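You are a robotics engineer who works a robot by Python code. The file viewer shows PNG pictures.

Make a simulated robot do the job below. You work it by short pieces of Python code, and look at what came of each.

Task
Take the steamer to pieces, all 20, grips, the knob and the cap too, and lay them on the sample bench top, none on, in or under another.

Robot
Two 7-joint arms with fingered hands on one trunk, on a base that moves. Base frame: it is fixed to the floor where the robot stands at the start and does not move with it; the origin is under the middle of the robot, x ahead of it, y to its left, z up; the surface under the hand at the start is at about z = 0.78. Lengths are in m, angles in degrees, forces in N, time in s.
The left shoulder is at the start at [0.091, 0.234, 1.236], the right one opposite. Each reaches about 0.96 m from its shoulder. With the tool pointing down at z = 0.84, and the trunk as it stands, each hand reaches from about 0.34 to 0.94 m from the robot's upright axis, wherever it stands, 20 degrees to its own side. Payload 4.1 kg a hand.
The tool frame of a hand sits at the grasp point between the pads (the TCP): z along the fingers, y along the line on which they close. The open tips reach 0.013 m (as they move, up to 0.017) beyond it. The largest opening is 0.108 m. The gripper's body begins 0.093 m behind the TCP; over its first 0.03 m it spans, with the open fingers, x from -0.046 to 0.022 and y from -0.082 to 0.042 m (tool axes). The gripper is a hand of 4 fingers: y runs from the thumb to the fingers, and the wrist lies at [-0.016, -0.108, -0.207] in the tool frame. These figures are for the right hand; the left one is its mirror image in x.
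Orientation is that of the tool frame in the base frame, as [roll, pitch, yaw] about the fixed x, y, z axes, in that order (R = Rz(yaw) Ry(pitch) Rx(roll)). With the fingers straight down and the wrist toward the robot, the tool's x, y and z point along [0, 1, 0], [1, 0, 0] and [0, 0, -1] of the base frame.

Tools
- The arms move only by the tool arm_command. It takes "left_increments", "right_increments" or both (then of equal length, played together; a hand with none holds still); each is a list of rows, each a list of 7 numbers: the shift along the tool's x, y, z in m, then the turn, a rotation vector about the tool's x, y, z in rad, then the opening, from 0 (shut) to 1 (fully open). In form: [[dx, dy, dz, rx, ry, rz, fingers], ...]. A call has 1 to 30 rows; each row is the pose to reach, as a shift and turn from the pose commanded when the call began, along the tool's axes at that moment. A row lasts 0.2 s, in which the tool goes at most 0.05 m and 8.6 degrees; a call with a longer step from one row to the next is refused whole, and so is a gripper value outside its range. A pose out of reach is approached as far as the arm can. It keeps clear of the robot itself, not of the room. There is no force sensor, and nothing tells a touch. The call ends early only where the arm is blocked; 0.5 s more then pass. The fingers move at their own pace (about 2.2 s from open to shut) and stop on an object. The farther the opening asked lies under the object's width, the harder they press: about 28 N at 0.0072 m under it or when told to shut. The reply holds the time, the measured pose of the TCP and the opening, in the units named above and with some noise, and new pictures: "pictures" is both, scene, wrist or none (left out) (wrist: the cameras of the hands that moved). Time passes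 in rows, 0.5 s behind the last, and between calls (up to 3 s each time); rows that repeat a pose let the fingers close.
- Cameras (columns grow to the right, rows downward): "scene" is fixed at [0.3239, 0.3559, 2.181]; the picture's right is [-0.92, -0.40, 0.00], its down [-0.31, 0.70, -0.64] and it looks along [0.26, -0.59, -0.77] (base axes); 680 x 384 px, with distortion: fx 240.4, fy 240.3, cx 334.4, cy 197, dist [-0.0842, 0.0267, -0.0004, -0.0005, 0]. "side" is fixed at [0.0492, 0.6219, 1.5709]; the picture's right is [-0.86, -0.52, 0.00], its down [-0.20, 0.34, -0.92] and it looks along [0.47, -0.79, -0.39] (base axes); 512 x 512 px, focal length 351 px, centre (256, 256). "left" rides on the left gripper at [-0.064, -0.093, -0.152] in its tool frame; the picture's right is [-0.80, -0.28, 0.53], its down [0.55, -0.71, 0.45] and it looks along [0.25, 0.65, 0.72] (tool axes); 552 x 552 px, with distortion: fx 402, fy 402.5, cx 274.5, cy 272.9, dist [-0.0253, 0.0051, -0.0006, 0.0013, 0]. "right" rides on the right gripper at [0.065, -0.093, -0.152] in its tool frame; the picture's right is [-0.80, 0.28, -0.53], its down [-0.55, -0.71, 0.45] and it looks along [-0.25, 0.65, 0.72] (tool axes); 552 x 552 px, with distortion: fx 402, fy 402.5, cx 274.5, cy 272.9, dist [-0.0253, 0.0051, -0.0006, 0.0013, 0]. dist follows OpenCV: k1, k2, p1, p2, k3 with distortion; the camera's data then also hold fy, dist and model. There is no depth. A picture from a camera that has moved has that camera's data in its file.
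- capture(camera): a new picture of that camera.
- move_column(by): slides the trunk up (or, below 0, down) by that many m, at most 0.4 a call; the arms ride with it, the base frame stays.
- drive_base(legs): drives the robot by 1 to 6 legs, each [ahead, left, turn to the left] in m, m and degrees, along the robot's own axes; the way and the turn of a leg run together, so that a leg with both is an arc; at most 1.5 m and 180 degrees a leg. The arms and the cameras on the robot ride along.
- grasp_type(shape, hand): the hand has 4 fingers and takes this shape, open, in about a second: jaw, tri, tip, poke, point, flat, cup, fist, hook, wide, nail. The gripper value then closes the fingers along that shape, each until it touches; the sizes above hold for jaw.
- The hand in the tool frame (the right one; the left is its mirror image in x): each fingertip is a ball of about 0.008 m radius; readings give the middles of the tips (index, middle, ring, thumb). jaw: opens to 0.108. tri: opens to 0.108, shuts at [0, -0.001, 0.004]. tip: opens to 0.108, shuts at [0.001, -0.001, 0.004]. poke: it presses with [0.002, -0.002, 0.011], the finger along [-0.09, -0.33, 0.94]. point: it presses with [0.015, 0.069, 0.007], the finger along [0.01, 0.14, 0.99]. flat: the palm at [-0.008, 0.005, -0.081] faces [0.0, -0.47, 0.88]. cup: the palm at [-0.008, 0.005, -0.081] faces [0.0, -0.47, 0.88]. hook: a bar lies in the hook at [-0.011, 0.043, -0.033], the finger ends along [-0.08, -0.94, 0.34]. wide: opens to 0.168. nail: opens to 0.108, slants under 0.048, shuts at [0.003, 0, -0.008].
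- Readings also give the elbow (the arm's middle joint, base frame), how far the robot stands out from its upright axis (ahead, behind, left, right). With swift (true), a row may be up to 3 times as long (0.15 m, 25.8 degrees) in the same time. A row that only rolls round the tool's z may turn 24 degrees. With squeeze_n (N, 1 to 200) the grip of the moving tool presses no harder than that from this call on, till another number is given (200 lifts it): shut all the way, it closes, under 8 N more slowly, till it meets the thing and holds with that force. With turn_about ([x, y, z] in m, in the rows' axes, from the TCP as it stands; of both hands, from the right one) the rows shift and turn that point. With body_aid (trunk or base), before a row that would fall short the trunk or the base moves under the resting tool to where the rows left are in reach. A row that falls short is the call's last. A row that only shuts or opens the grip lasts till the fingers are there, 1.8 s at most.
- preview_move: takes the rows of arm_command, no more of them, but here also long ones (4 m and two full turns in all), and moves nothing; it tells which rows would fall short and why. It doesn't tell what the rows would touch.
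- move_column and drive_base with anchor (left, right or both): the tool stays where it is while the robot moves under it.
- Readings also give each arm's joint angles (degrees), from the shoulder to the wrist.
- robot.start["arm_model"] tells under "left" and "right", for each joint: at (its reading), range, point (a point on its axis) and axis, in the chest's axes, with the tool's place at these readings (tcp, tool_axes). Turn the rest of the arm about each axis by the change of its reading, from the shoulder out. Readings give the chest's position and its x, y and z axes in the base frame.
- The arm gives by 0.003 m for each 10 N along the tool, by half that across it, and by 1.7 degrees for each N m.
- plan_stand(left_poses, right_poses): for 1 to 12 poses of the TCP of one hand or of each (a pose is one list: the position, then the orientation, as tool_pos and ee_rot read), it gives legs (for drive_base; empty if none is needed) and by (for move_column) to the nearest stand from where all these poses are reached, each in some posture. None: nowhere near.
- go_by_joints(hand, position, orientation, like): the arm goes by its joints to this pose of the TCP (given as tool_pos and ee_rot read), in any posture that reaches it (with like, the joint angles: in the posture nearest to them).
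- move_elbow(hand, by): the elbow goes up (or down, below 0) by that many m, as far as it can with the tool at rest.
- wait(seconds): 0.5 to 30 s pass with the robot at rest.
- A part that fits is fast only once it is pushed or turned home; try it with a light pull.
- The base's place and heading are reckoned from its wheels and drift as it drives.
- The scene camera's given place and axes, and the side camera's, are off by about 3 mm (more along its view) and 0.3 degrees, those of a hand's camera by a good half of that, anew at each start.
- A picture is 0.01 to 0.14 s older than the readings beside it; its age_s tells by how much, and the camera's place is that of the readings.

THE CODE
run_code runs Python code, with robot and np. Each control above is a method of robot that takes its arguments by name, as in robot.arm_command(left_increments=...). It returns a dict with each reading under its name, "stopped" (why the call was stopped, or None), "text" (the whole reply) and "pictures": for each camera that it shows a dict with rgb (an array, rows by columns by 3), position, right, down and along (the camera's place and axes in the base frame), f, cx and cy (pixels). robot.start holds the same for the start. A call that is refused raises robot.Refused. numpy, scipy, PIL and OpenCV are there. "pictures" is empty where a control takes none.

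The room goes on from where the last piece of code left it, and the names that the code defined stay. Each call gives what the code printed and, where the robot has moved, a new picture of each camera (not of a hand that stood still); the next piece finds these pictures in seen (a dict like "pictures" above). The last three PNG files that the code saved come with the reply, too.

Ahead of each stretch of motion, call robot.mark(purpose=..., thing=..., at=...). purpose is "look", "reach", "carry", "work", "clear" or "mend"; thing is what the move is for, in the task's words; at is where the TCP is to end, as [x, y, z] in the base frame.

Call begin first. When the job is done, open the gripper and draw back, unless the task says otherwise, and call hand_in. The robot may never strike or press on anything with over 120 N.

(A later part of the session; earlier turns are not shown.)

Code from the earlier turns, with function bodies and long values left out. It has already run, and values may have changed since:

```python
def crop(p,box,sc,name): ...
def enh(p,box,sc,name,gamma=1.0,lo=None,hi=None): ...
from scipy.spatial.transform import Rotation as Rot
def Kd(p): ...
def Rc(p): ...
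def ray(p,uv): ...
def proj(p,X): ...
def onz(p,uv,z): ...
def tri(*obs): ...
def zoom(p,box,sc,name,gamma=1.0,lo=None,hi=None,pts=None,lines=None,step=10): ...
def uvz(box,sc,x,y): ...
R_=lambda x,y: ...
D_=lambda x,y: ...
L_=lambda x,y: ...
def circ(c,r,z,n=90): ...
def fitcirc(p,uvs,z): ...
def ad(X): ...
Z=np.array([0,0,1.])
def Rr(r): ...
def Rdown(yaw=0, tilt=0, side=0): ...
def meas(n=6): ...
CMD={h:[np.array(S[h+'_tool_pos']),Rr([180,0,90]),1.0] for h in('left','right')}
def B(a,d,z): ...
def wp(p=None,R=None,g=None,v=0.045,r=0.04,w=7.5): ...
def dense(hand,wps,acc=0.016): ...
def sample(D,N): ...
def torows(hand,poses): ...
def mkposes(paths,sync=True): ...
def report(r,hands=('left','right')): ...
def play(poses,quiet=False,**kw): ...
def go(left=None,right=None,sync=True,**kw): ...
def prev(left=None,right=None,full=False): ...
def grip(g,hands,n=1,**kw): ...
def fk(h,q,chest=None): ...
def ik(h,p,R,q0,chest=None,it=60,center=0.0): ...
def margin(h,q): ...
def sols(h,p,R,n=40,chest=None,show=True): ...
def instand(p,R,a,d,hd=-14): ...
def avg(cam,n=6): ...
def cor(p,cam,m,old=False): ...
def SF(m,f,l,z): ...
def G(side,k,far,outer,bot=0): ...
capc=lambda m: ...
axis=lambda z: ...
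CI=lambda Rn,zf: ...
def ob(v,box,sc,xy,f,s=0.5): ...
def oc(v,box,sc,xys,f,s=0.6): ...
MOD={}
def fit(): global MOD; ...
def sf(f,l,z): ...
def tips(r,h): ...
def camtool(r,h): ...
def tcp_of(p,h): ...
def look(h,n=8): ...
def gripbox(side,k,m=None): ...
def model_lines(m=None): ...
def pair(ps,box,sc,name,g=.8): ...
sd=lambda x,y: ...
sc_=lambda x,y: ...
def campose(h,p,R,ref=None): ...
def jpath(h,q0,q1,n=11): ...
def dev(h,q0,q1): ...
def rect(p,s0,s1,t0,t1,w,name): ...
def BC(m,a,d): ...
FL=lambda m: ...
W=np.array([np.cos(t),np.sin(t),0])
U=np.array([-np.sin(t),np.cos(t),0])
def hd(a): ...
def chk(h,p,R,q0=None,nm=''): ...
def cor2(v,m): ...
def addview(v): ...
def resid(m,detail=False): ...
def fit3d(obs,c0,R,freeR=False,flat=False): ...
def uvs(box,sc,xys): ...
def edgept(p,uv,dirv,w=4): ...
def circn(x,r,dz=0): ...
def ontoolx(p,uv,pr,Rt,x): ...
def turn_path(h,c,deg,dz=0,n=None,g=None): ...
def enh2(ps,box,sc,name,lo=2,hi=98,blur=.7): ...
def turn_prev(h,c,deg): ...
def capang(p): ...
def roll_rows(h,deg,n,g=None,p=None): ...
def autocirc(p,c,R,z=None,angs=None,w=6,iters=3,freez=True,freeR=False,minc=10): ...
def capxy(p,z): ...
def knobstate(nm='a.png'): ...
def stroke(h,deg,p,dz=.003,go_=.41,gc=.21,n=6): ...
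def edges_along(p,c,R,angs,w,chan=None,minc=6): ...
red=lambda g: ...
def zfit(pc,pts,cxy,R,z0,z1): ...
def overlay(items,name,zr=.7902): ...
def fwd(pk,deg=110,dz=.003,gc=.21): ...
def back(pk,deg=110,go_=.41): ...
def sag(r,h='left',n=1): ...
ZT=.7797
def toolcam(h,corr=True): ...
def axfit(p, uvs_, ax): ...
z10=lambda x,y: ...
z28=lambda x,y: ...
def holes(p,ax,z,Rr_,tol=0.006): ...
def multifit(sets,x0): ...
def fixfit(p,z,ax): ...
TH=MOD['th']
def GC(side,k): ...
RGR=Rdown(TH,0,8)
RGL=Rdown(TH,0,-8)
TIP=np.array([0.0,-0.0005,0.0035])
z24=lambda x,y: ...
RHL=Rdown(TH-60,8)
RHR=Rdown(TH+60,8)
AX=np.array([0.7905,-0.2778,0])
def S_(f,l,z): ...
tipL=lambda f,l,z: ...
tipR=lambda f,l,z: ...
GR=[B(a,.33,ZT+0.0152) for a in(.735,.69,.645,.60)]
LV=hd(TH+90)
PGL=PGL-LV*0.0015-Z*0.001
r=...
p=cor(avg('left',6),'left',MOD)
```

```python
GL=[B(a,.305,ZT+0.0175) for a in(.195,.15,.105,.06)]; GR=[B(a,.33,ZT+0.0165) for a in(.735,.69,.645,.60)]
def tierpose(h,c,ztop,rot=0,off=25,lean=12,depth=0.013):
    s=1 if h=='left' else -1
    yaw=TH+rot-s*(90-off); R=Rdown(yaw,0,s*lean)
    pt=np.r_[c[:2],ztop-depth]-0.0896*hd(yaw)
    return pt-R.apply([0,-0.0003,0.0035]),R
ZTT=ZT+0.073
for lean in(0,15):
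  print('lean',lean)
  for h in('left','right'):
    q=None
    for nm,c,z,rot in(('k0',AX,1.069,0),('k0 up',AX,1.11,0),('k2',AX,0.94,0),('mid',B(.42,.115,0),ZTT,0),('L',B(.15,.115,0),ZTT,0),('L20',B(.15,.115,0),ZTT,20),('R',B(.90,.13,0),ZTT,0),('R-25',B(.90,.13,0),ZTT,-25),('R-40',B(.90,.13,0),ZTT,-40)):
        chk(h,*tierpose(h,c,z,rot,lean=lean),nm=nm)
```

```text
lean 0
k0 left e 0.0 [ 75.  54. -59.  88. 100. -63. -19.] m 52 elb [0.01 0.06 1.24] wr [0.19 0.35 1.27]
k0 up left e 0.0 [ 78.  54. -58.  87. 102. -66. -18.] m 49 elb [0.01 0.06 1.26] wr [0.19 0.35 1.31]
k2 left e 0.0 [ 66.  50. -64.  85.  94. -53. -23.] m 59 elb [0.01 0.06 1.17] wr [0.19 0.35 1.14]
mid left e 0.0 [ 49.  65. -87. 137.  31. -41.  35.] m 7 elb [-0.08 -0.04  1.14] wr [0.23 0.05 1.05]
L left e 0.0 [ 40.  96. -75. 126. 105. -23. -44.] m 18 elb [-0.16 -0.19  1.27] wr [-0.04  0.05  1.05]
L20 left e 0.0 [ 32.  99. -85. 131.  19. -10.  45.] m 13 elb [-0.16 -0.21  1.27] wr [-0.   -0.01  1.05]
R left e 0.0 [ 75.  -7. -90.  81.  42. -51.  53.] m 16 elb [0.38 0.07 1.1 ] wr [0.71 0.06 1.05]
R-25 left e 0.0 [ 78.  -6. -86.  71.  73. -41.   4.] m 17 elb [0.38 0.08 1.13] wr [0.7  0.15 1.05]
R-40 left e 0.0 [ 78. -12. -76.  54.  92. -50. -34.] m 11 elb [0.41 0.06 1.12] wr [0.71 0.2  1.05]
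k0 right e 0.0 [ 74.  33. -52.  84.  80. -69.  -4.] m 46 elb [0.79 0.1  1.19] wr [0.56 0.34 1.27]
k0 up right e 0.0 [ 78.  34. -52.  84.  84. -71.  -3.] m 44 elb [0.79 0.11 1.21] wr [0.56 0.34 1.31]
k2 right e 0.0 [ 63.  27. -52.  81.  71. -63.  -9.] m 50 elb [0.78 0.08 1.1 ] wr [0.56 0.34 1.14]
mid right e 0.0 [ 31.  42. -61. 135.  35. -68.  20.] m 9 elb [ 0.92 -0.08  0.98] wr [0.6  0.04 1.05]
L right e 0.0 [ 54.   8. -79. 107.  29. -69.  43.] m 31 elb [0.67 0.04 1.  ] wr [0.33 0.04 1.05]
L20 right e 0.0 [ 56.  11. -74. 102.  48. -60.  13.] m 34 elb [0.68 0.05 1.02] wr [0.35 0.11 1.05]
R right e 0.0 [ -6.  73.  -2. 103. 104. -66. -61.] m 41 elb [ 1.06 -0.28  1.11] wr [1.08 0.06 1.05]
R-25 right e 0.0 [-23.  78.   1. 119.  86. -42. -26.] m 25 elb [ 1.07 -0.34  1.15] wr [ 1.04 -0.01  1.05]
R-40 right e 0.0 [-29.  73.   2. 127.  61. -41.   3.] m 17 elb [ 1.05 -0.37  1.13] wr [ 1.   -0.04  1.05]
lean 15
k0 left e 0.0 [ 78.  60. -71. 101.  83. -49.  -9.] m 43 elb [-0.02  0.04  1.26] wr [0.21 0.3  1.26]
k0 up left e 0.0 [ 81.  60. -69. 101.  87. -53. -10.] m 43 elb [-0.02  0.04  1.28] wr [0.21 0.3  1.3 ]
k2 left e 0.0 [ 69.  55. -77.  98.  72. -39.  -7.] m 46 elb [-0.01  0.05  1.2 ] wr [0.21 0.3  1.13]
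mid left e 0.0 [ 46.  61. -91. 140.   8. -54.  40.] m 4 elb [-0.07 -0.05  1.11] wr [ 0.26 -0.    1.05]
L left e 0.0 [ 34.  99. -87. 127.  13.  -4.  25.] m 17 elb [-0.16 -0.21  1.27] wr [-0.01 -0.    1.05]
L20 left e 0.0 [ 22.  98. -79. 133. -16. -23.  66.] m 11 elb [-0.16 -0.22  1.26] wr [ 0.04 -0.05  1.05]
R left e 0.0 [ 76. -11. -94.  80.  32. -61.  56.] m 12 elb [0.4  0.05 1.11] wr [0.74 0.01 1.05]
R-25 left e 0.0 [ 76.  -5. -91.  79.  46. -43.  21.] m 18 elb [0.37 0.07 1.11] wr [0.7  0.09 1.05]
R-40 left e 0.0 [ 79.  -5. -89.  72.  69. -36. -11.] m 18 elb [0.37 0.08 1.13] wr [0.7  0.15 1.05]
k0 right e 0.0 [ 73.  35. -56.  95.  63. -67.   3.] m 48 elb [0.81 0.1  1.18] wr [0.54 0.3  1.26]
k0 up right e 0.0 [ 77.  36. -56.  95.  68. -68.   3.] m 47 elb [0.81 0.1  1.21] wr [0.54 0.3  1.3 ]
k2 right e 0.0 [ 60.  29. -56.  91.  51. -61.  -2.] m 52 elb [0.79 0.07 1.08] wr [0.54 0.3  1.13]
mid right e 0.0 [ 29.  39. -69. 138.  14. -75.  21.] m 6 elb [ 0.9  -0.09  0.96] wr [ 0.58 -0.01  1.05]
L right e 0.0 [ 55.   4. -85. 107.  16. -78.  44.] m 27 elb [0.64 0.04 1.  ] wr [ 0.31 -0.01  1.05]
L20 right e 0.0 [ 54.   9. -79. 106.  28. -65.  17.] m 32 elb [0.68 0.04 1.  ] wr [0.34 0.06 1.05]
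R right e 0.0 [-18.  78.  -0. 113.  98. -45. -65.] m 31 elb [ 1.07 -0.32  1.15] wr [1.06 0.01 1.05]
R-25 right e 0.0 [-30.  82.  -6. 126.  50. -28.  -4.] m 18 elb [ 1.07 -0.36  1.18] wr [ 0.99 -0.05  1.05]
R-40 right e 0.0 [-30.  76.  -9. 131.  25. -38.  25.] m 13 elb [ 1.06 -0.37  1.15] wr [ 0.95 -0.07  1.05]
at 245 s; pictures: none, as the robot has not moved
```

```python
def TP(h,c,z,rot=0): return tierpose(h,c,z,rot,off=22,lean=0,depth=0.016)
robot.mark(purpose='carry',thing='top left grip',at=[*map(float,GL[0])])
pR,RR=TP('right',AX,1.069); pL,RLt=TP('left',AX,1.069)
r=go(left=[wp(PGL+Z*0.04,RGL,0.36,v=0.015,r=0.015),wp(PGL+Z*0.03+U*0.07-W*0.09,RGL,0.36,r=0.06),wp(GL[0]+Z*0.07,RGL,0.36,r=0.04),wp(GL[0]+Z*0.012,RGL,0.36,v=0.02,r=0.005),wp(GL[0],RGL,0.36,v=0.005)],
     right=[wp(tipR(0,0.078,1.03),RHR,1.0,v=0.012,r=0.01),wp(tipR(0,0.055,1.115),RHR,1.0,v=0.035,r=0.03),wp(pR+Z*0.055,RR,1.0)],squeeze_n=15)
print(tips(r,'left'),sag(r,'left'))
```

```text
left t 248.5 pos [ 0.7289 -0.0735  0.7994] err mm [0.7 0.3 2.2] deg [ 0.   0.1 -0. ] w 0.0412 q [50.6, 62.9, -83.0, 105.0, 24.7, -42.4, 87.4] elb [0.4682, 0.2701, 1.1332]
right t 248.5 pos [ 0.7372 -0.3509  1.1111] err mm [ 0.8 -2.  -0.4] deg [ 0.3  0.  -0.1] w 0.0 q [73.3, 26.7, -35.9, 81.4, 75.7, -83.4, -8.8] elb [0.3965, -0.5766, 1.1697]
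left tips tool [[-0.0008, 0.0277, 0.0054], [0.0098, -0.0022, -0.0633], [0.0267, -0.0044, -0.0709], [0.0028, -0.0321, 0.0026]]
[[ 0.7552 -0.0823  0.7941]
 [ 0.7318 -0.0551  0.8607]
 [ 0.7344 -0.0373  0.8659]
 [ 0.6986 -0.0627  0.7965]] (np.float64(2.2), np.float64(1.7))
at 249 s; pictures: scene, right, left, side
```

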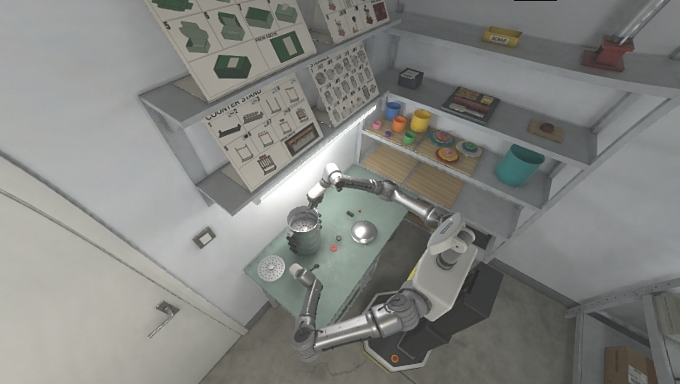

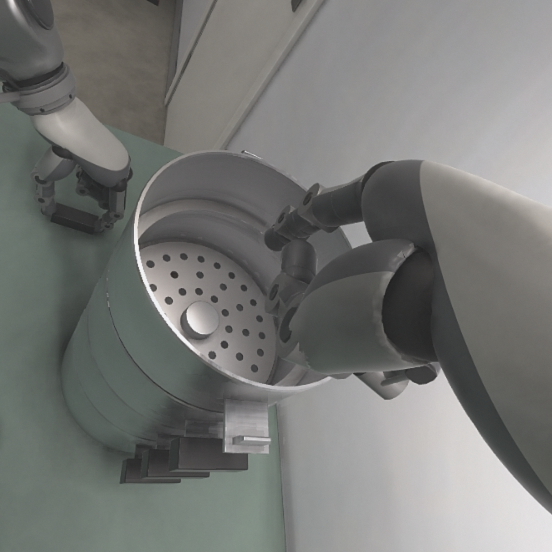

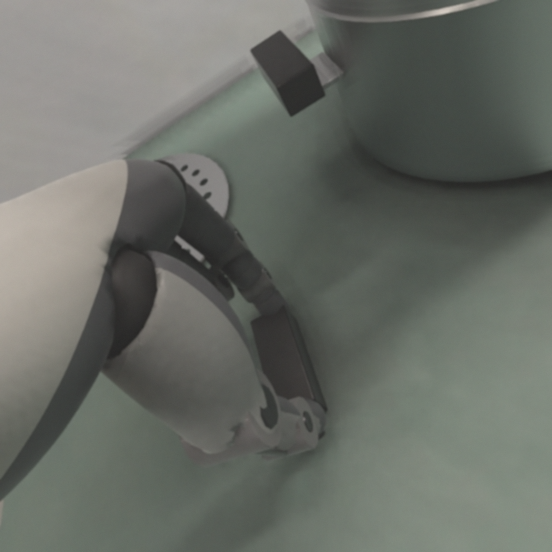

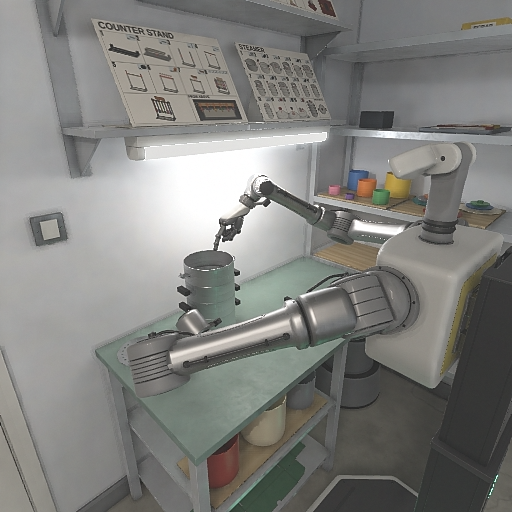

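```python
p=cor(avg('right',8),'right',MOD)
rim=autocirc(p,AX+Z*1.069,0.0896,angs=np.r_[np.arange(60,260,3)],w=4,freez=False);print(rim)
zoom(p,(100,120,400,480),2.8,'a.png',step=20,lines=[circ(rim[0],0.0896,1.069)])
robot.mark(purpose='clear',thing='top left grip',at=[*map(float,GL[0]+Z*0.08)])
play({'left':[(GL[0]+Z*0.0015,RGL,0.62)]},quiet=True)
go(left=[wp(GL[0]+Z*0.035,RGL,0.66,v=0.025,r=0.02),wp(GL[0]+Z*0.10,Rdown(TH-10,0,-6),1.0)],quiet=True)
robot.mark(purpose='reach',thing='top tier',at=[*map(float,pL)])
for h in('left','right'): robot.grasp_type(shape='tri',hand=h); CMD[h][2]=1.0
r=go(left=[wp(B(.22,.33,1.11),Rdown(TH-50,0,-2),0.4,r=0.08),wp(pL+Z*0.055,RLt,0.27,r=0.03),wp(pL+Z*0.035,RLt,0.27,v=0.015)],right=[wp(pR+Z*0.035,RR,0.27,v=0.015)])
print(tips(r,'left'),tips(r,'right'))
```

```text
(array([ 0.7917, -0.2743,  1.069 ,  0.0896]), 62, 40)
left t 255.5 pos [ 0.7804 -0.1913  1.0902] err mm [ 0.3 -2.2 -1.3] deg [0.2 0.1 0.3] w 0.0279 q [88.2, 57.4, -75.9, 85.4, 115.0, -56.6, -26.5] elb [0.5365, 0.1649, 1.3135]
right t 255.5 pos [ 0.736  -0.3507  1.091 ] err mm [-0.4 -1.8 -0.5] deg [ 0.3  0.  -0.1] w 0.0296 q [71.1, 26.4, -36.7, 82.3, 74.4, -82.0, -9.1] elb [0.3934, -0.5777, 1.1588]
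left tips tool [[-0.0088, 0.0212, 0.0039], [0.0088, 0.0216, 0.0035], [0.0269, -0.0082, -0.0598], [0.001, -0.0213, 0.0032]]
right tips tool [[0.0086, 0.0215, 0.0042], [-0.0077, 0.0206, 0.0039], [-0.0267, -0.008, -0.0599], [-0.0013, -0.0234, 0.003]]
[[ 0.7742 -0.2134  1.0862]
 [ 0.7918 -0.2117  1.0866]
 [ 0.8062 -0.1801  1.15  ]
 [ 0.7788 -0.17    1.0871]] [[ 0.7422 -0.3284  1.0869]
 [ 0.7546 -0.339   1.0871]
 [ 0.7524 -0.3736  1.1508]
 [ 0.7228 -0.3701  1.0879]]
at 255 s; pictures: scene, right, left, side, a.png
```

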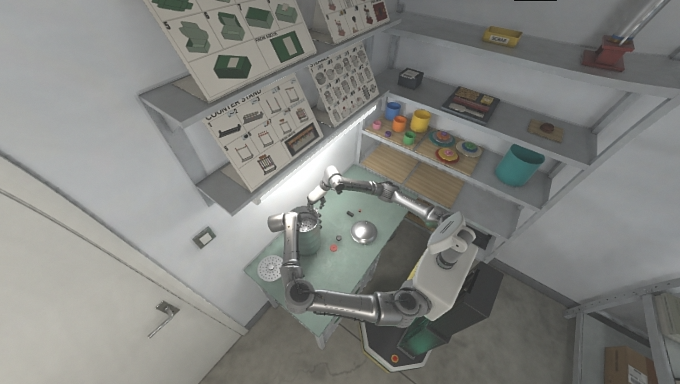

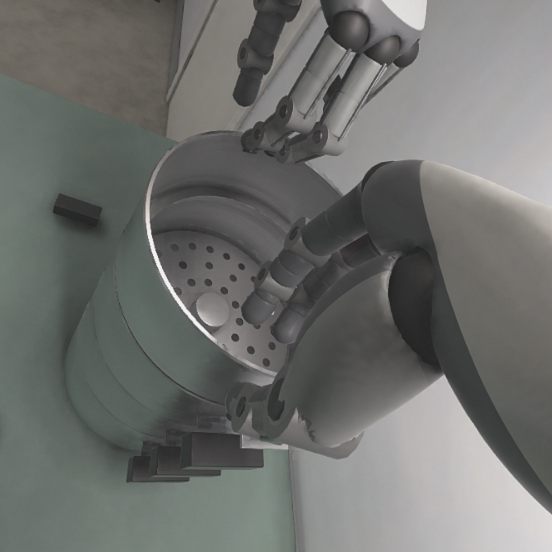

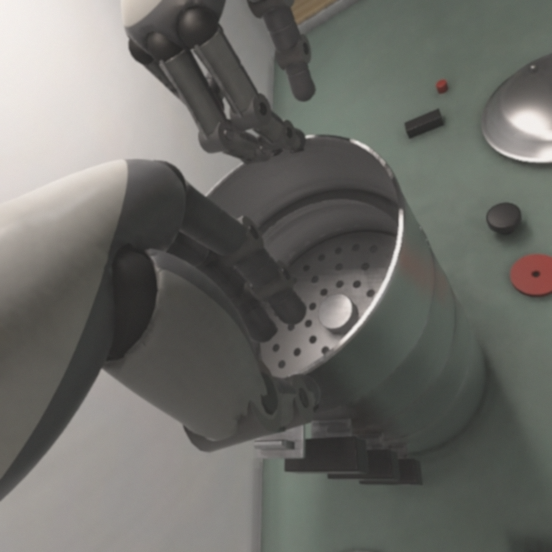

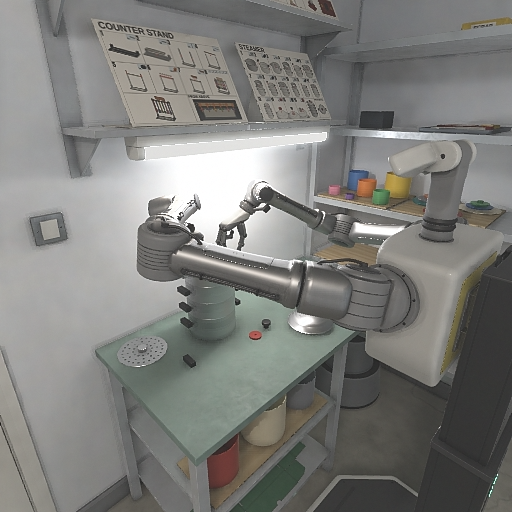

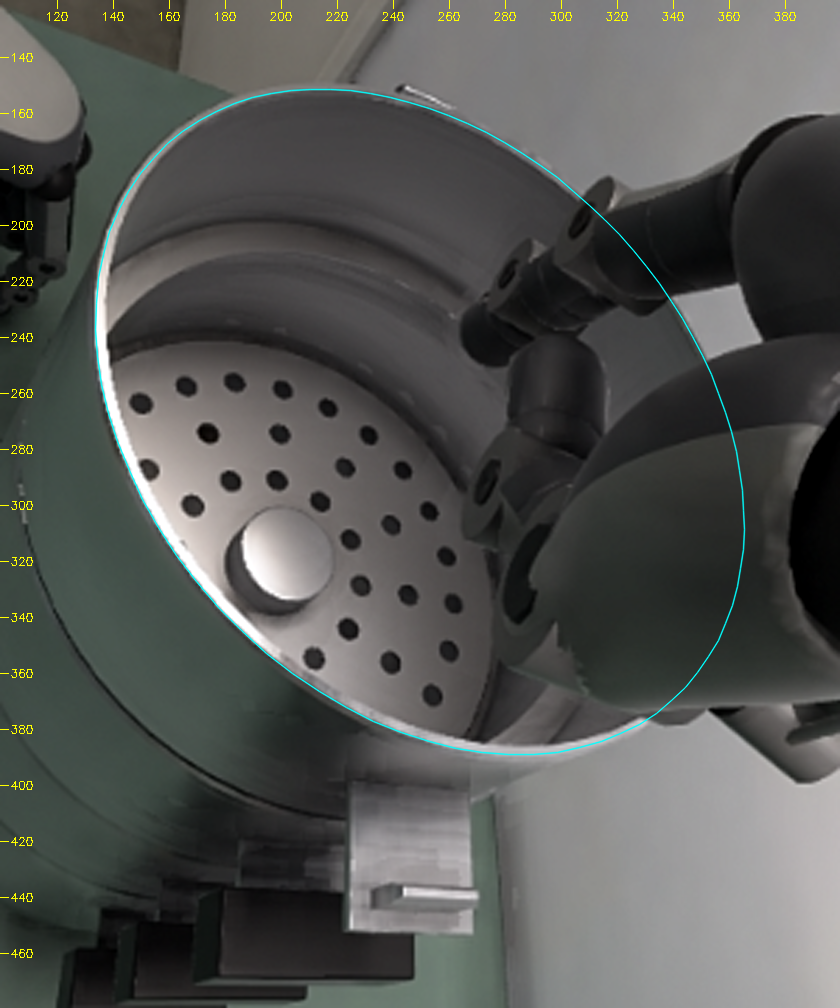

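```python
C=np.array([0.791,-0.2742,0])
def both(c,z,rot=0,g=0.0,**k): return {h:wp(*TP(h,c,z,rot),g,**k) for h in('left','right')}
def tierpath(keys,ds=0.035,acc=0.012,wmax=5.0):
    # rigid two-handed path through (centre xy, rim z, rot, speed, corner radius)
    save=CMD['left']; k0=keys[0]
    CMD['left']=[np.r_[k0[0][:2],k0[1]],Rot.from_euler('z',k0[2],degrees=True),0.0]
    try: ps=mkposes({'left':[wp(np.r_[k[0][:2],k[1]],Rot.from_euler('z',k[2],degrees=True),0.0,v=k[3],r=k[4],w=wmax) for k in keys[1:]]})['left']
    finally: CMD['left']=save
    return {h:[(*TP(h,p,p[2],R.as_rotvec(degrees=True)[2]),0.0) for p,R,g in ps] for h in('left','right')}
b=both(C,1.069,g=0.25,v=0.015); r=go(left=[b['left']],right=[b['right']],quiet=True)
r=grip(0.0,['left','right'],squeeze_n=14)
print(tips(r,'left'),tips(r,'right'))
robot.mark(purpose='carry',thing='top tier',at=[*map(float,TP('left',B(.90,.13,0),ZTT,-15)[0])])
r=play(tierpath([(C,1.069,0),(C,1.105,0,0.01,0)]))
print(tips(r,'left'),sag(r,'left'),tips(r,'right'),sag(r,'right'))
ps=cor(avg('side',8),'side',MOD);zoom(ps,(160,200,270,350),7,'a.png')
```

```text
left t 258.2 pos [ 0.7821 -0.1869  1.0578] err mm [ 1.5 -1.4  1.3] deg [ 0.2  0.2 -0.2] w 0.0 q [85.7, 56.9, -77.2, 85.5, 114.4, -53.8, -28.4] elb [0.5378, 0.1631, 1.2956]
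right t 258.2 pos [ 0.7365 -0.3453  1.0558] err mm [-0.4 -0.  -0.7] deg [ 0.3  0.  -0.1] w 0.0004 q [68.2, 25.5, -38.0, 82.7, 72.3, -79.5, -9.8] elb [0.3865, -0.5777, 1.1387]
left tips tool [[-0.0088, 0.0075, 0.0048], [0.0091, 0.0069, 0.0041], [0.0267, -0.0082, -0.0619], [-0.0007, -0.0064, 0.0035]]
right tips tool [[0.0095, 0.0075, 0.0044], [-0.0081, 0.007, 0.004], [-0.0264, -0.0076, -0.0607], [0.0011, -0.0076, 0.0025]]
[[ 0.7742 -0.1953  1.053 ]
 [ 0.7919 -0.1927  1.0536]
 [ 0.8079 -0.1759  1.1196]
 [ 0.7807 -0.1806  1.0543]] [[ 0.7335 -0.3336  1.0515]
 [ 0.7472 -0.3446  1.0518]
 [ 0.7529 -0.3677  1.1164]
 [ 0.731  -0.3507  1.0533]]
left t 259.5 pos [ 0.7806 -0.187   1.0925] err mm [ 0.  -1.5  0. ] deg [ 0.2  0.2 -0.2] w 0.0 q [87.9, 57.6, -75.4, 85.0, 115.4, -57.2, -27.4] elb [0.535, 0.1658, 1.3116]
right t 259.5 pos [ 0.7367 -0.3447  1.0912] err mm [-0.2  0.6 -1.3] deg [-0.   0.   0.2] w 0.0012 q [71.3, 25.9, -36.9, 82.1, 74.0, -82.0, -9.0] elb [0.3948, -0.5752, 1.159]
left tips tool [[-0.01, 0.0069, 0.0036], [0.0101, 0.0078, 0.0037], [0.0265, -0.0031, -0.0716], [-0.0007, -0.0071, 0.0031]]
right tips tool [[0.0092, 0.0059, 0.0045], [-0.0096, 0.0074, 0.0041], [-0.027, -0.004, -0.0713], [0.0017, -0.0071, 0.0027]]
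[[ 0.7714 -0.195   1.0889]
 [ 0.7915 -0.1936  1.0887]
 [ 0.8069 -0.1811  1.164 ]
 [ 0.7791 -0.18    1.0894]] (np.float64(0.0), np.float64(0.4)) [[ 0.7329 -0.3344  1.0867]
 [ 0.7488 -0.3446  1.0871]
 [ 0.7558 -0.3642  1.1625]
 [ 0.7311 -0.3493  1.0885]] (np.float64(-1.3), np.float64(-2.7))
at 260 s; pictures: scene, right, left, side, a.png
```

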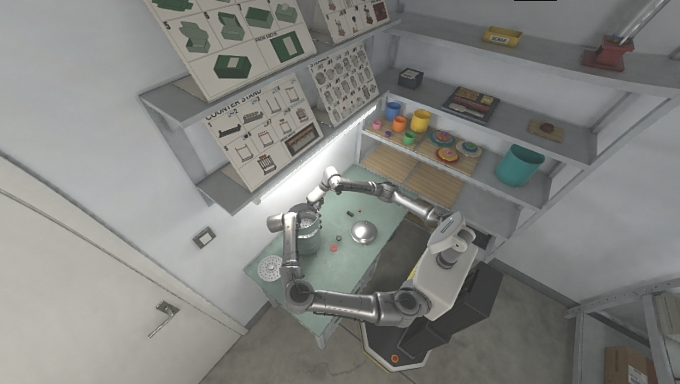

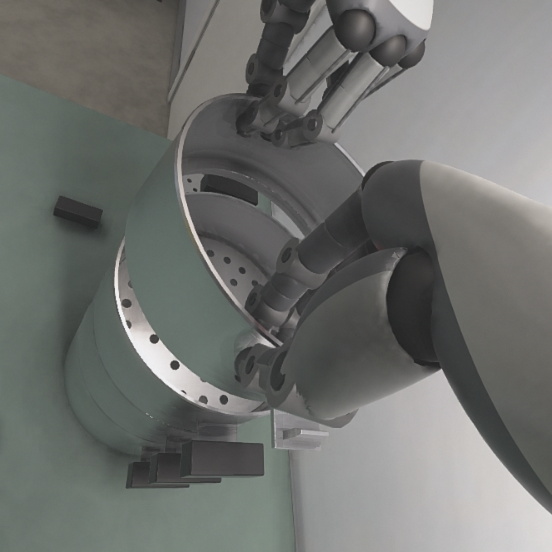

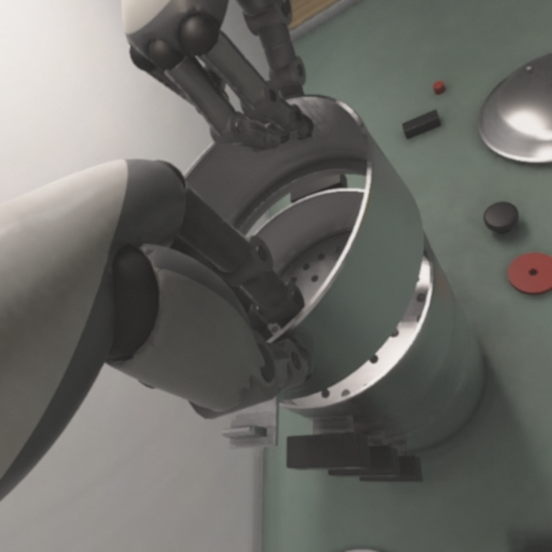

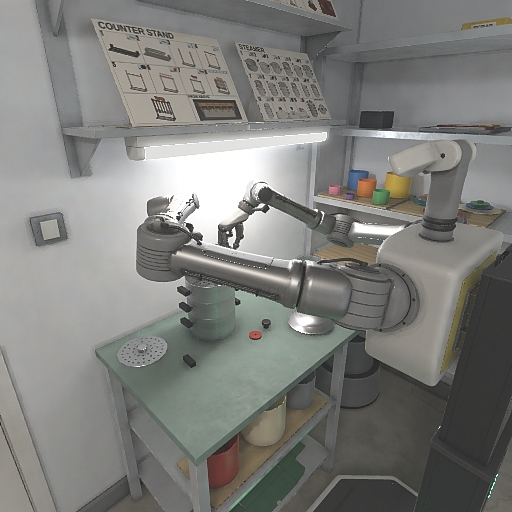

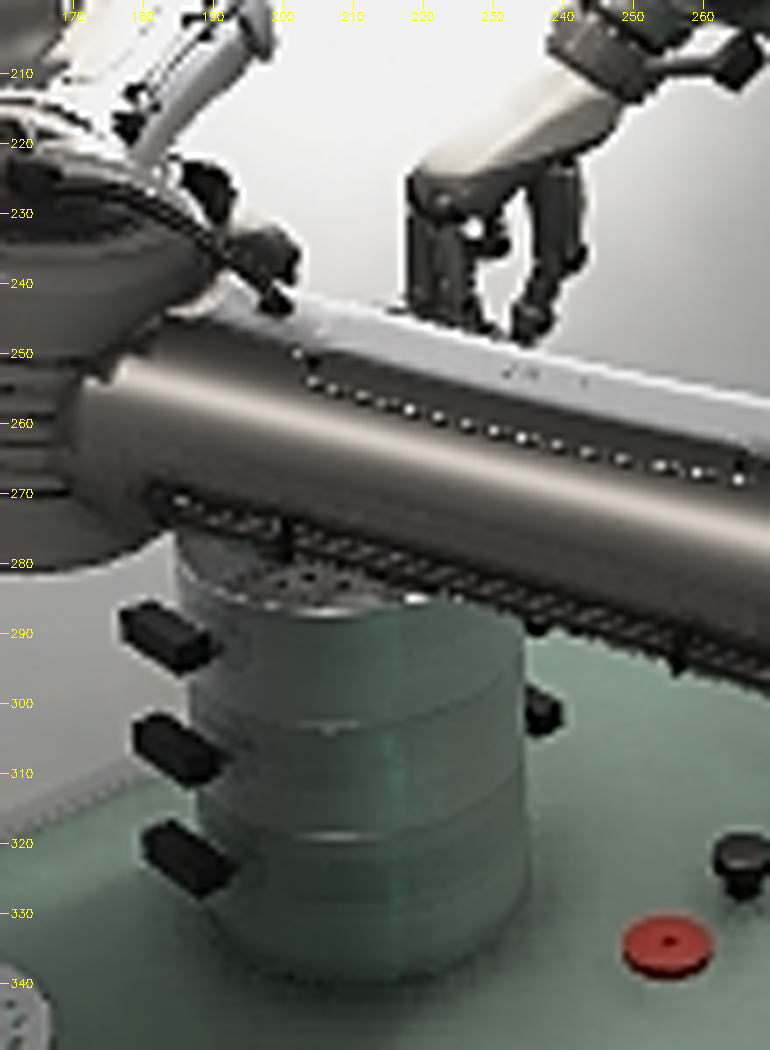

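```python
p=cor(avg('right',8),'right',MOD);q=cor(avg('left',8),'left',MOD)
rim=autocirc(p,C+Z*1.104,0.0896,angs=np.r_[np.arange(80,250,3)],w=4,freez=True);print(rim)
zoom(p,(160,80,380,260),4.5,'a.png',step=20,gamma=.7,lines=[circ(rim[0],0.0896,rim[0][2])[15:45],circ(rim[0],0.078,rim[0][2]-0.060)[15:45],circ(rim[0],0.084,rim[0][2]-0.072)[15:45]])
zoom(q,(190,80,450,430),2.8,'b.png',step=20,gamma=.7)
T1=B(.90,.13,0)
keys=[(C,1.105,0),(C-W*0.13-U*0.06,1.115,-3,0.04,0.06),(T1+U*0.10+W*0.04,1.0,-13,0.04,0.1),(T1,0.92,-15,0.035,0.03),(T1,ZT+0.085,-15,0.02,0)]
ps=tierpath(keys);N=len(ps['left']);print(N)
idx=np.unique(np.linspace(0,N-1,min(N,30)).round().astype(int))
print(robot.preview_move(**{h+'_increments':torows(h,[v[i] for i in idx]) for h,v in ps.items()})['text'])
```

```text
(array([ 0.7917, -0.2776,  1.1088,  0.0896]), 36, 25)
23
every row is in reach
left fingertips at the last pose, as now bent (base frame): [[0.385, -0.63, 0.848], [0.405, -0.633, 0.848], [0.424, -0.625, 0.923], [0.396, -0.618, 0.849]]
right fingertips at the last pose, as now bent (base frame): [[0.312, -0.758, 0.848], [0.324, -0.773, 0.847], [0.326, -0.793, 0.923], [0.306, -0.773, 0.85]]
at 260 s; pictures: scene, side, a.png, b.png
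```

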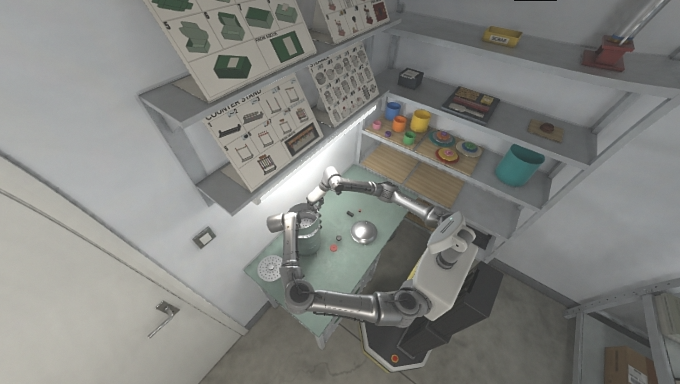

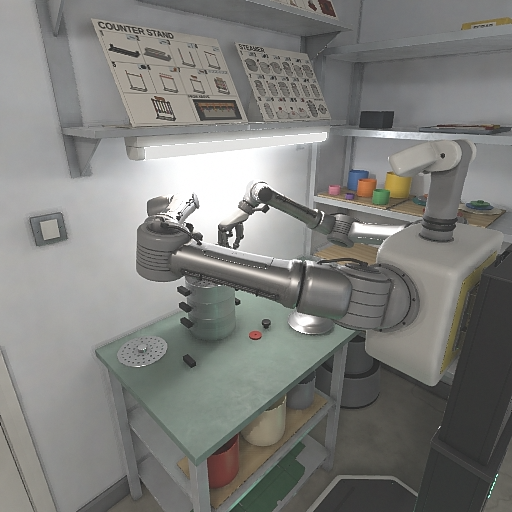

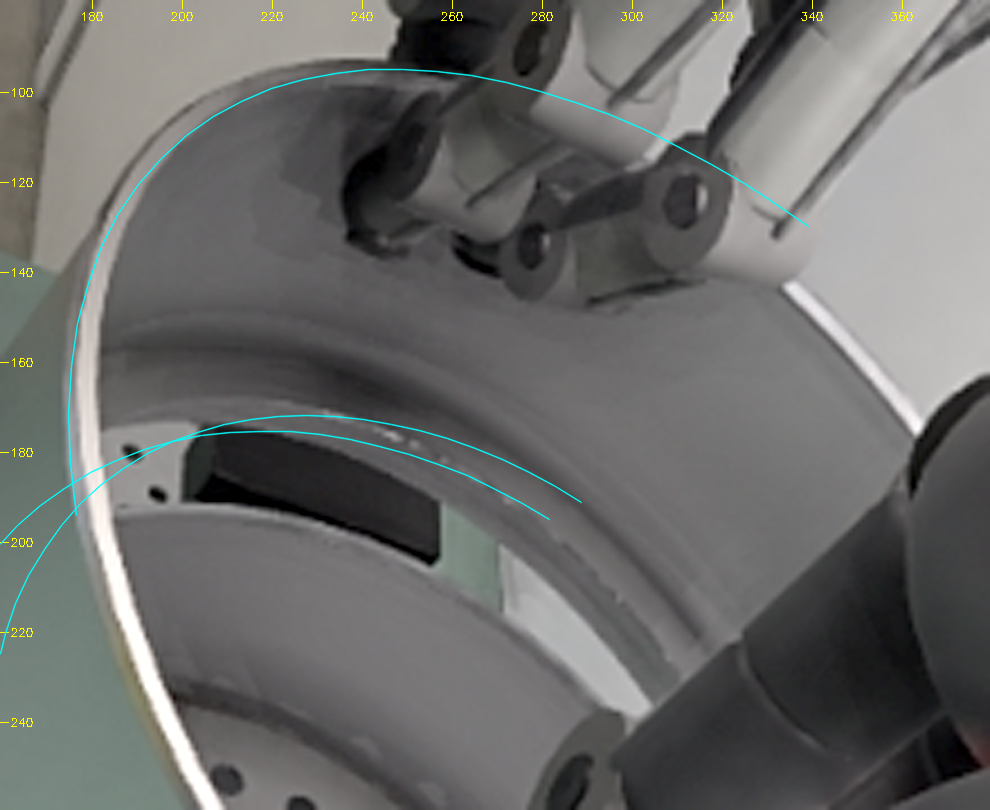

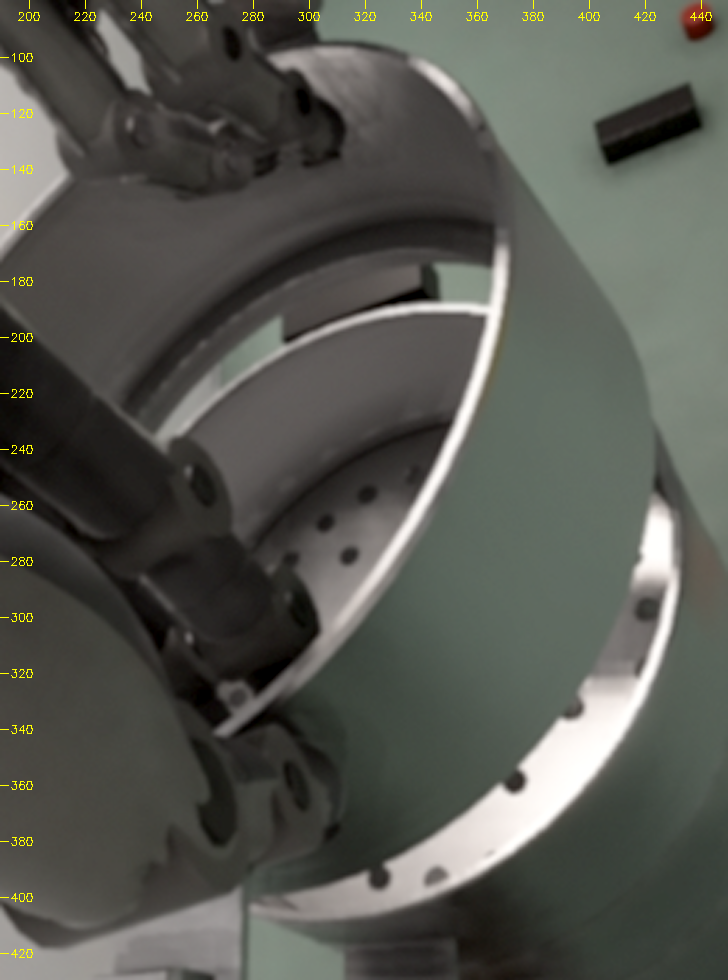

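```python
keys=[(C,1.105,0),(C-W*0.13-U*0.06,1.115,-3,0.04,0.06),(T1+U*0.10+W*0.04,1.0,-13,0.04,0.1),(T1,0.92,-15,0.035,0.03),(T1,ZT+0.087,-15,0.02,0.005),(T1,ZT+0.0735,-15,0.005,0)]
r=play(tierpath(keys))
print(tips(r,'left'),sag(r,'left'),tips(r,'right'),sag(r,'right'))
```

```text
left t 265.0 pos [ 0.3945 -0.6274  0.8416] err mm [-1.6 -2.7  0.9] deg [-0.1  0.  -0. ] w 0.0 q [83.7, -4.5, -95.7, 76.5, 64.6, -33.6, 27.8] elb [0.4692, -0.1954, 1.1564]
right t 265.0 pos [ 0.3121 -0.7703  0.8413] err mm [-0.5 -2.6  0.6] deg [-0.2 -0.1  0.3] w 0.0 q [-12.7, 59.3, 12.6, 111.8, 87.6, -72.6, -46.1] elb [-0.0898, -0.7258, 1.0416]
left tips tool [[-0.0095, 0.0068, 0.0052], [0.0089, 0.0074, 0.004], [0.0265, -0.0031, -0.0716], [-0.0007, -0.0071, 0.0031]]
right tips tool [[0.0085, 0.0065, 0.0041], [-0.0102, 0.0059, 0.0048], [-0.027, -0.004, -0.0713], [0.0017, -0.0071, 0.0027]]
[[ 0.3841 -0.6328  0.8364]
 [ 0.4022 -0.636   0.8376]
 [ 0.4212 -0.628   0.9132]
 [ 0.3948 -0.6203  0.8385]] (np.float64(0.9), np.float64(1.7)) [[ 0.312  -0.7596  0.8372]
 [ 0.323  -0.7747  0.8365]
 [ 0.3254 -0.7938  0.9127]
 [ 0.3055 -0.7733  0.8386]] (np.float64(0.6), np.float64(0.8))
at 265 s; pictures: scene, right, left, side
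```

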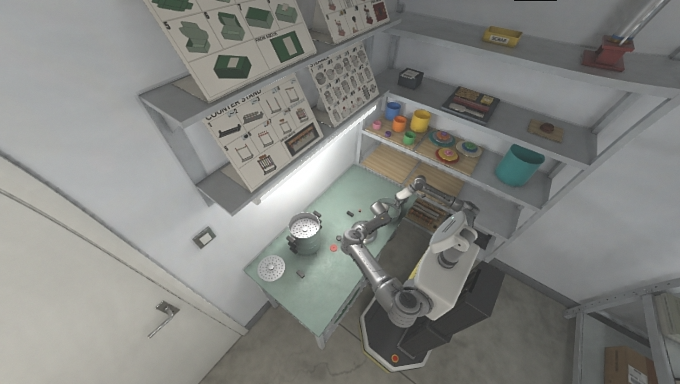

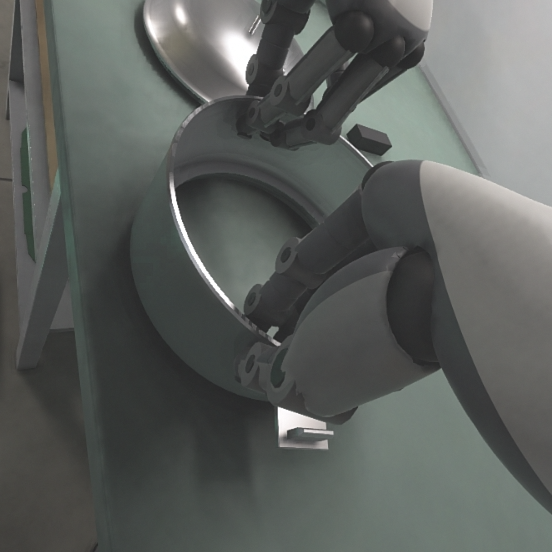

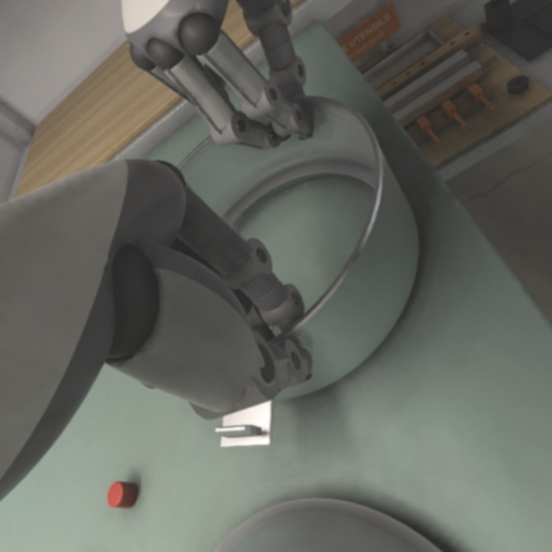

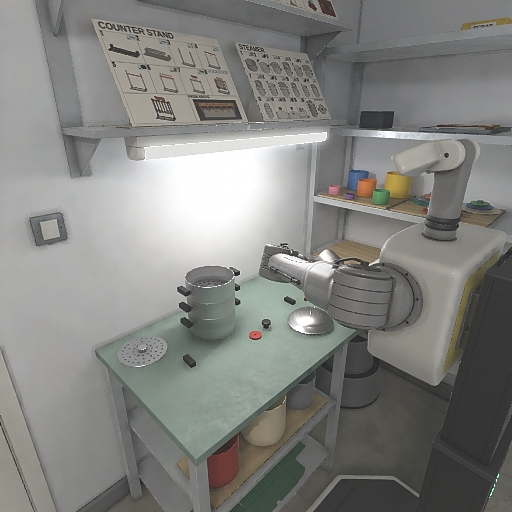

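```python
PIT=0.0646
def gpose(h,k,dl=0.0,df=0.0):
    s=1 if h=='left' else -1;R=RGL if s>0 else RGR
    return S_(df,s*0.1135+dl,1.059-k*PIT-0.0065)-R.apply(TIP)+np.array([-0.0006,0.0008,0]),R
def hpose(h,k,r_,dz):
    return (tipL(0,-r_,1.0145-k*PIT+dz),RHL) if h=='left' else (tipR(0,r_+0.0015,1.0145-k*PIT+dz),RHR)
robot.mark(purpose='clear',thing='top tier',at=[*map(float,CMD['left'][0]+Z*0.08)])
grip(0.27,['left','right'],quiet=True)
a,b=CMD['left'],CMD['right']
go(left=[wp(a[0]+Z*0.045,a[1],0.3,v=0.025,r=0.02),wp(a[0]+Z*0.12+U*0.10+W*0.04,Rdown(TH-65,3),0.8)],right=[wp(b[0]+Z*0.045,b[1],0.3,v=0.025,r=0.02),wp(b[0]+Z*0.11+U*0.04+W*0.04,Rdown(TH+35,0,3),0.8)],quiet=True)
k=1;pg,Rg=gpose('right',k)
robot.mark(purpose='reach',thing='second right grip',at=[*map(float,pg)])
robot.grasp_type(shape='point',hand='left'); CMD['left'][2]=1.0
robot.grasp_type(shape='tip',hand='right'); CMD['right'][2]=1.0
r=go(left=[wp(B(.50,.25,1.07),RHL,1.0,r=0.1),wp(*hpose('left',k,0.055,0.11),1.0,r=0.04),wp(*hpose('left',k,0.070,0.045),1.0,v=0.03,r=0.02),wp(*hpose('left',k,0.075,0.007),1.0,v=0.015)],
     right=[wp(pg+Z*0.07-U*0.10-W*0.02,Rdown(TH+5,0,8),0.72,r=0.08),wp(pg+Z*0.045,Rg,0.70,v=0.035,r=0.02),wp(pg+Z*0.022,Rg,0.68,v=0.015)])
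p=cor(look('right',6),'right',MOD)
zoom(p,(0,100,380,520),2.4,'a.png',step=20,gamma=.8,lines=gripbox(-1,k)+[circ(AX,0.0886,1.069-k*PIT)])
```

```text
left t 276.8 pos [ 0.7696 -0.2821  0.9485] err mm [1.2 0.1 0.9] deg [ 0.3  0.2 -0. ] w 0.0 q [80.4, 47.7, -86.9, 88.3, 97.3, -28.8, -8.3] elb [0.5526, 0.1184, 1.2433]
right t 276.8 pos [ 0.7611 -0.3896  1.0133] err mm [ 0.8 -2.5 -0.1] deg [0.2 0.  0.1] w 0.075 q [59.8, 21.1, -40.9, 87.9, 30.8, -86.9, 58.4] elb [0.3716, -0.5574, 1.0771]
right tcp [ 0.7619 -0.3895  1.0119] err mm [ 1.6 -2.4 -1.5] deg [ 0.39 -0.09  0.21]
at 277 s; pictures: scene, right, left, side, a.png
```

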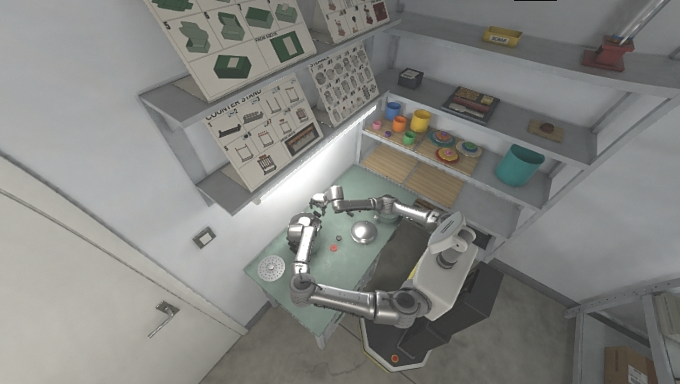

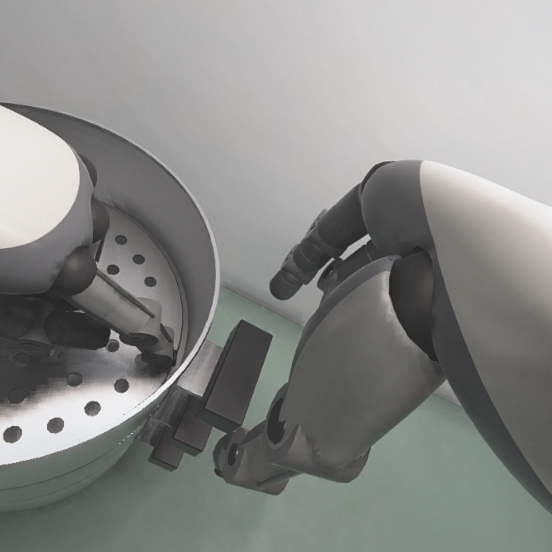

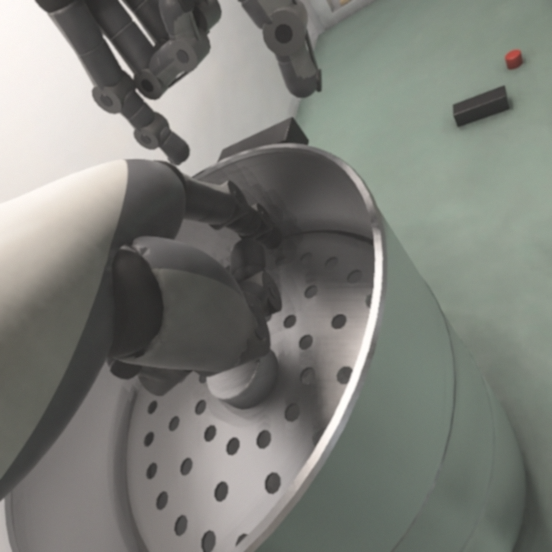

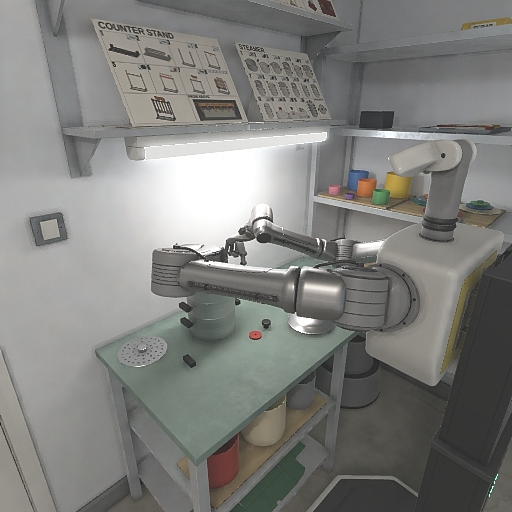

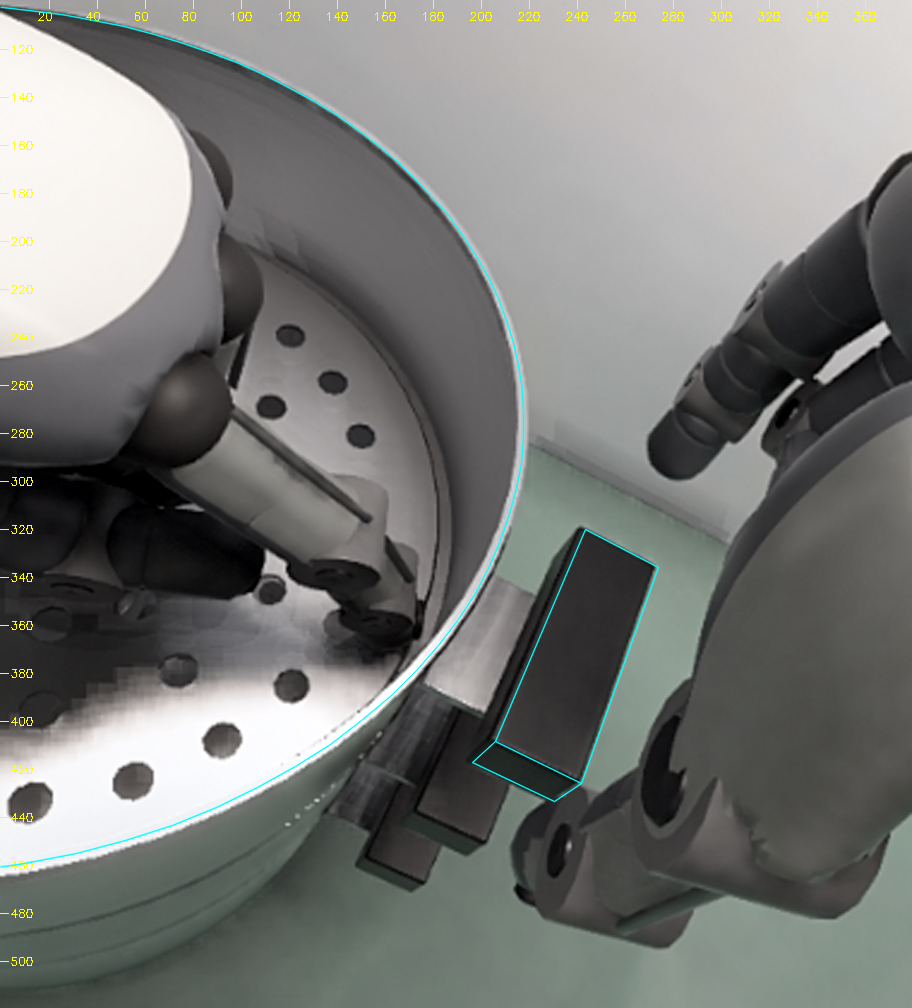

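```python
def pull(h,k,dl=0.0,df=0.0,dzh=0.0,rr=0.076):
    o='left' if h=='right' else 'right';pg,Rg=gpose(h,k,dl,df);H=lambda dz:(*hpose(o,k,rr,dz+dzh),1.0)
    z0=CMD[h][0][2]-pg[2]
    play({h:[(pg+Z*z0*f,Rg,g) for f,g in((.75,.66),(.4,.66),(.12,.64),(0,.60),(0,.52))],o:[H(d) for d in(0.005,0.002,-0.001,-0.003,-0.005)]},quiet=True)
    r=play({h:[(pg,Rg,0.30)]},squeeze_n=30);print(tips(r,h))
    robot.mark(purpose='work',thing=NM[k]+' '+h+' grip',at=[*map(float,pg+Z*0.02)])
    r=play({o:[H(d) for d in(-0.008,-0.010,-0.012,-0.012,-0.012)],h:[(pg+Z*d,Rg,0.30) for d in(0.002,0.005,0.008,0.011,0.013)]})
    print(tips(r,h),sag(r,h));print(tips(r,o),sag(r,o))
    p=cor(avg(h,6),h,MOD)
    zoom(p,(130,250,320,470) if h=='right' else (230,250,420,470),4.5,'a.png',step=20,gamma=.7,lines=[circ(AX,0.0886,1.069-k*PIT)])
    return pg,Rg
NM=['top','second','third',"pot's"]
pg,Rg=pull('right',1,dl=0.002)
```

```text
right t 279.2 pos [ 0.762  -0.3872  0.9907] err mm [ 1.1 -2.  -0.7] deg [ 0.2  0.  -0.7] w 0.0442 q [58.3, 20.3, -41.8, 86.8, 28.9, -85.2, 59.1] elb [0.366, -0.5497, 1.0651]
right tips tool [[0.0052, 0.0302, 0.0047], [-0.0085, -0.0036, -0.0566], [-0.0268, -0.0071, -0.0659], [-0.0025, -0.031, 0.0026]]
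[[ 0.7926 -0.3899  0.9867]
 [ 0.7541 -0.4021  1.0455]
 [ 0.7454 -0.4198  1.0521]
 [ 0.7316 -0.3807  0.9878]]
left t 281.4 pos [ 0.7704 -0.2837  0.9379] err mm [ 2.3 -0.6  9.3] deg [-2.  -0.1 -0. ] w 0.0 q [78.2, 47.2, -85.7, 87.4, 97.3, -26.8, -10.1] elb [0.5509, 0.1231, 1.2252]
right t 281.4 pos [ 0.761  -0.386   1.0047] err mm [ 0.1 -0.8  0.3] deg [0.2 0.1 0. ] w 0.0427 q [59.2, 20.5, -41.2, 86.9, 30.1, -85.9, 58.2] elb [0.3693, -0.5566, 1.071]
right tips tool [[0.0047, 0.0293, 0.0051], [-0.0092, -0.0029, -0.0637], [-0.0274, -0.0038, -0.0713], [-0.0025, -0.031, 0.0026]]
[[ 0.7907 -0.3885  1.0002]
 [ 0.7536 -0.4028  1.0664]
 [ 0.7477 -0.421   1.0714]
 [ 0.7305 -0.3799  1.0019]] (np.float64(0.3), np.float64(-0.7))
left tips tool [[-0.0151, 0.0674, 0.0001], [0.0109, -0.0069, -0.0614], [0.0271, -0.0094, -0.0679], [-0.0112, 0.0338, -0.0287]]
[[ 0.7727 -0.3517  0.9496]
 [ 0.7769 -0.2639  0.9971]
 [ 0.7917 -0.2563  1.0029]
 [ 0.767  -0.3139  0.9721]] (np.float64(9.3), np.float64(9.8))
at 281 s; pictures: scene, right, left, side, a.png
```

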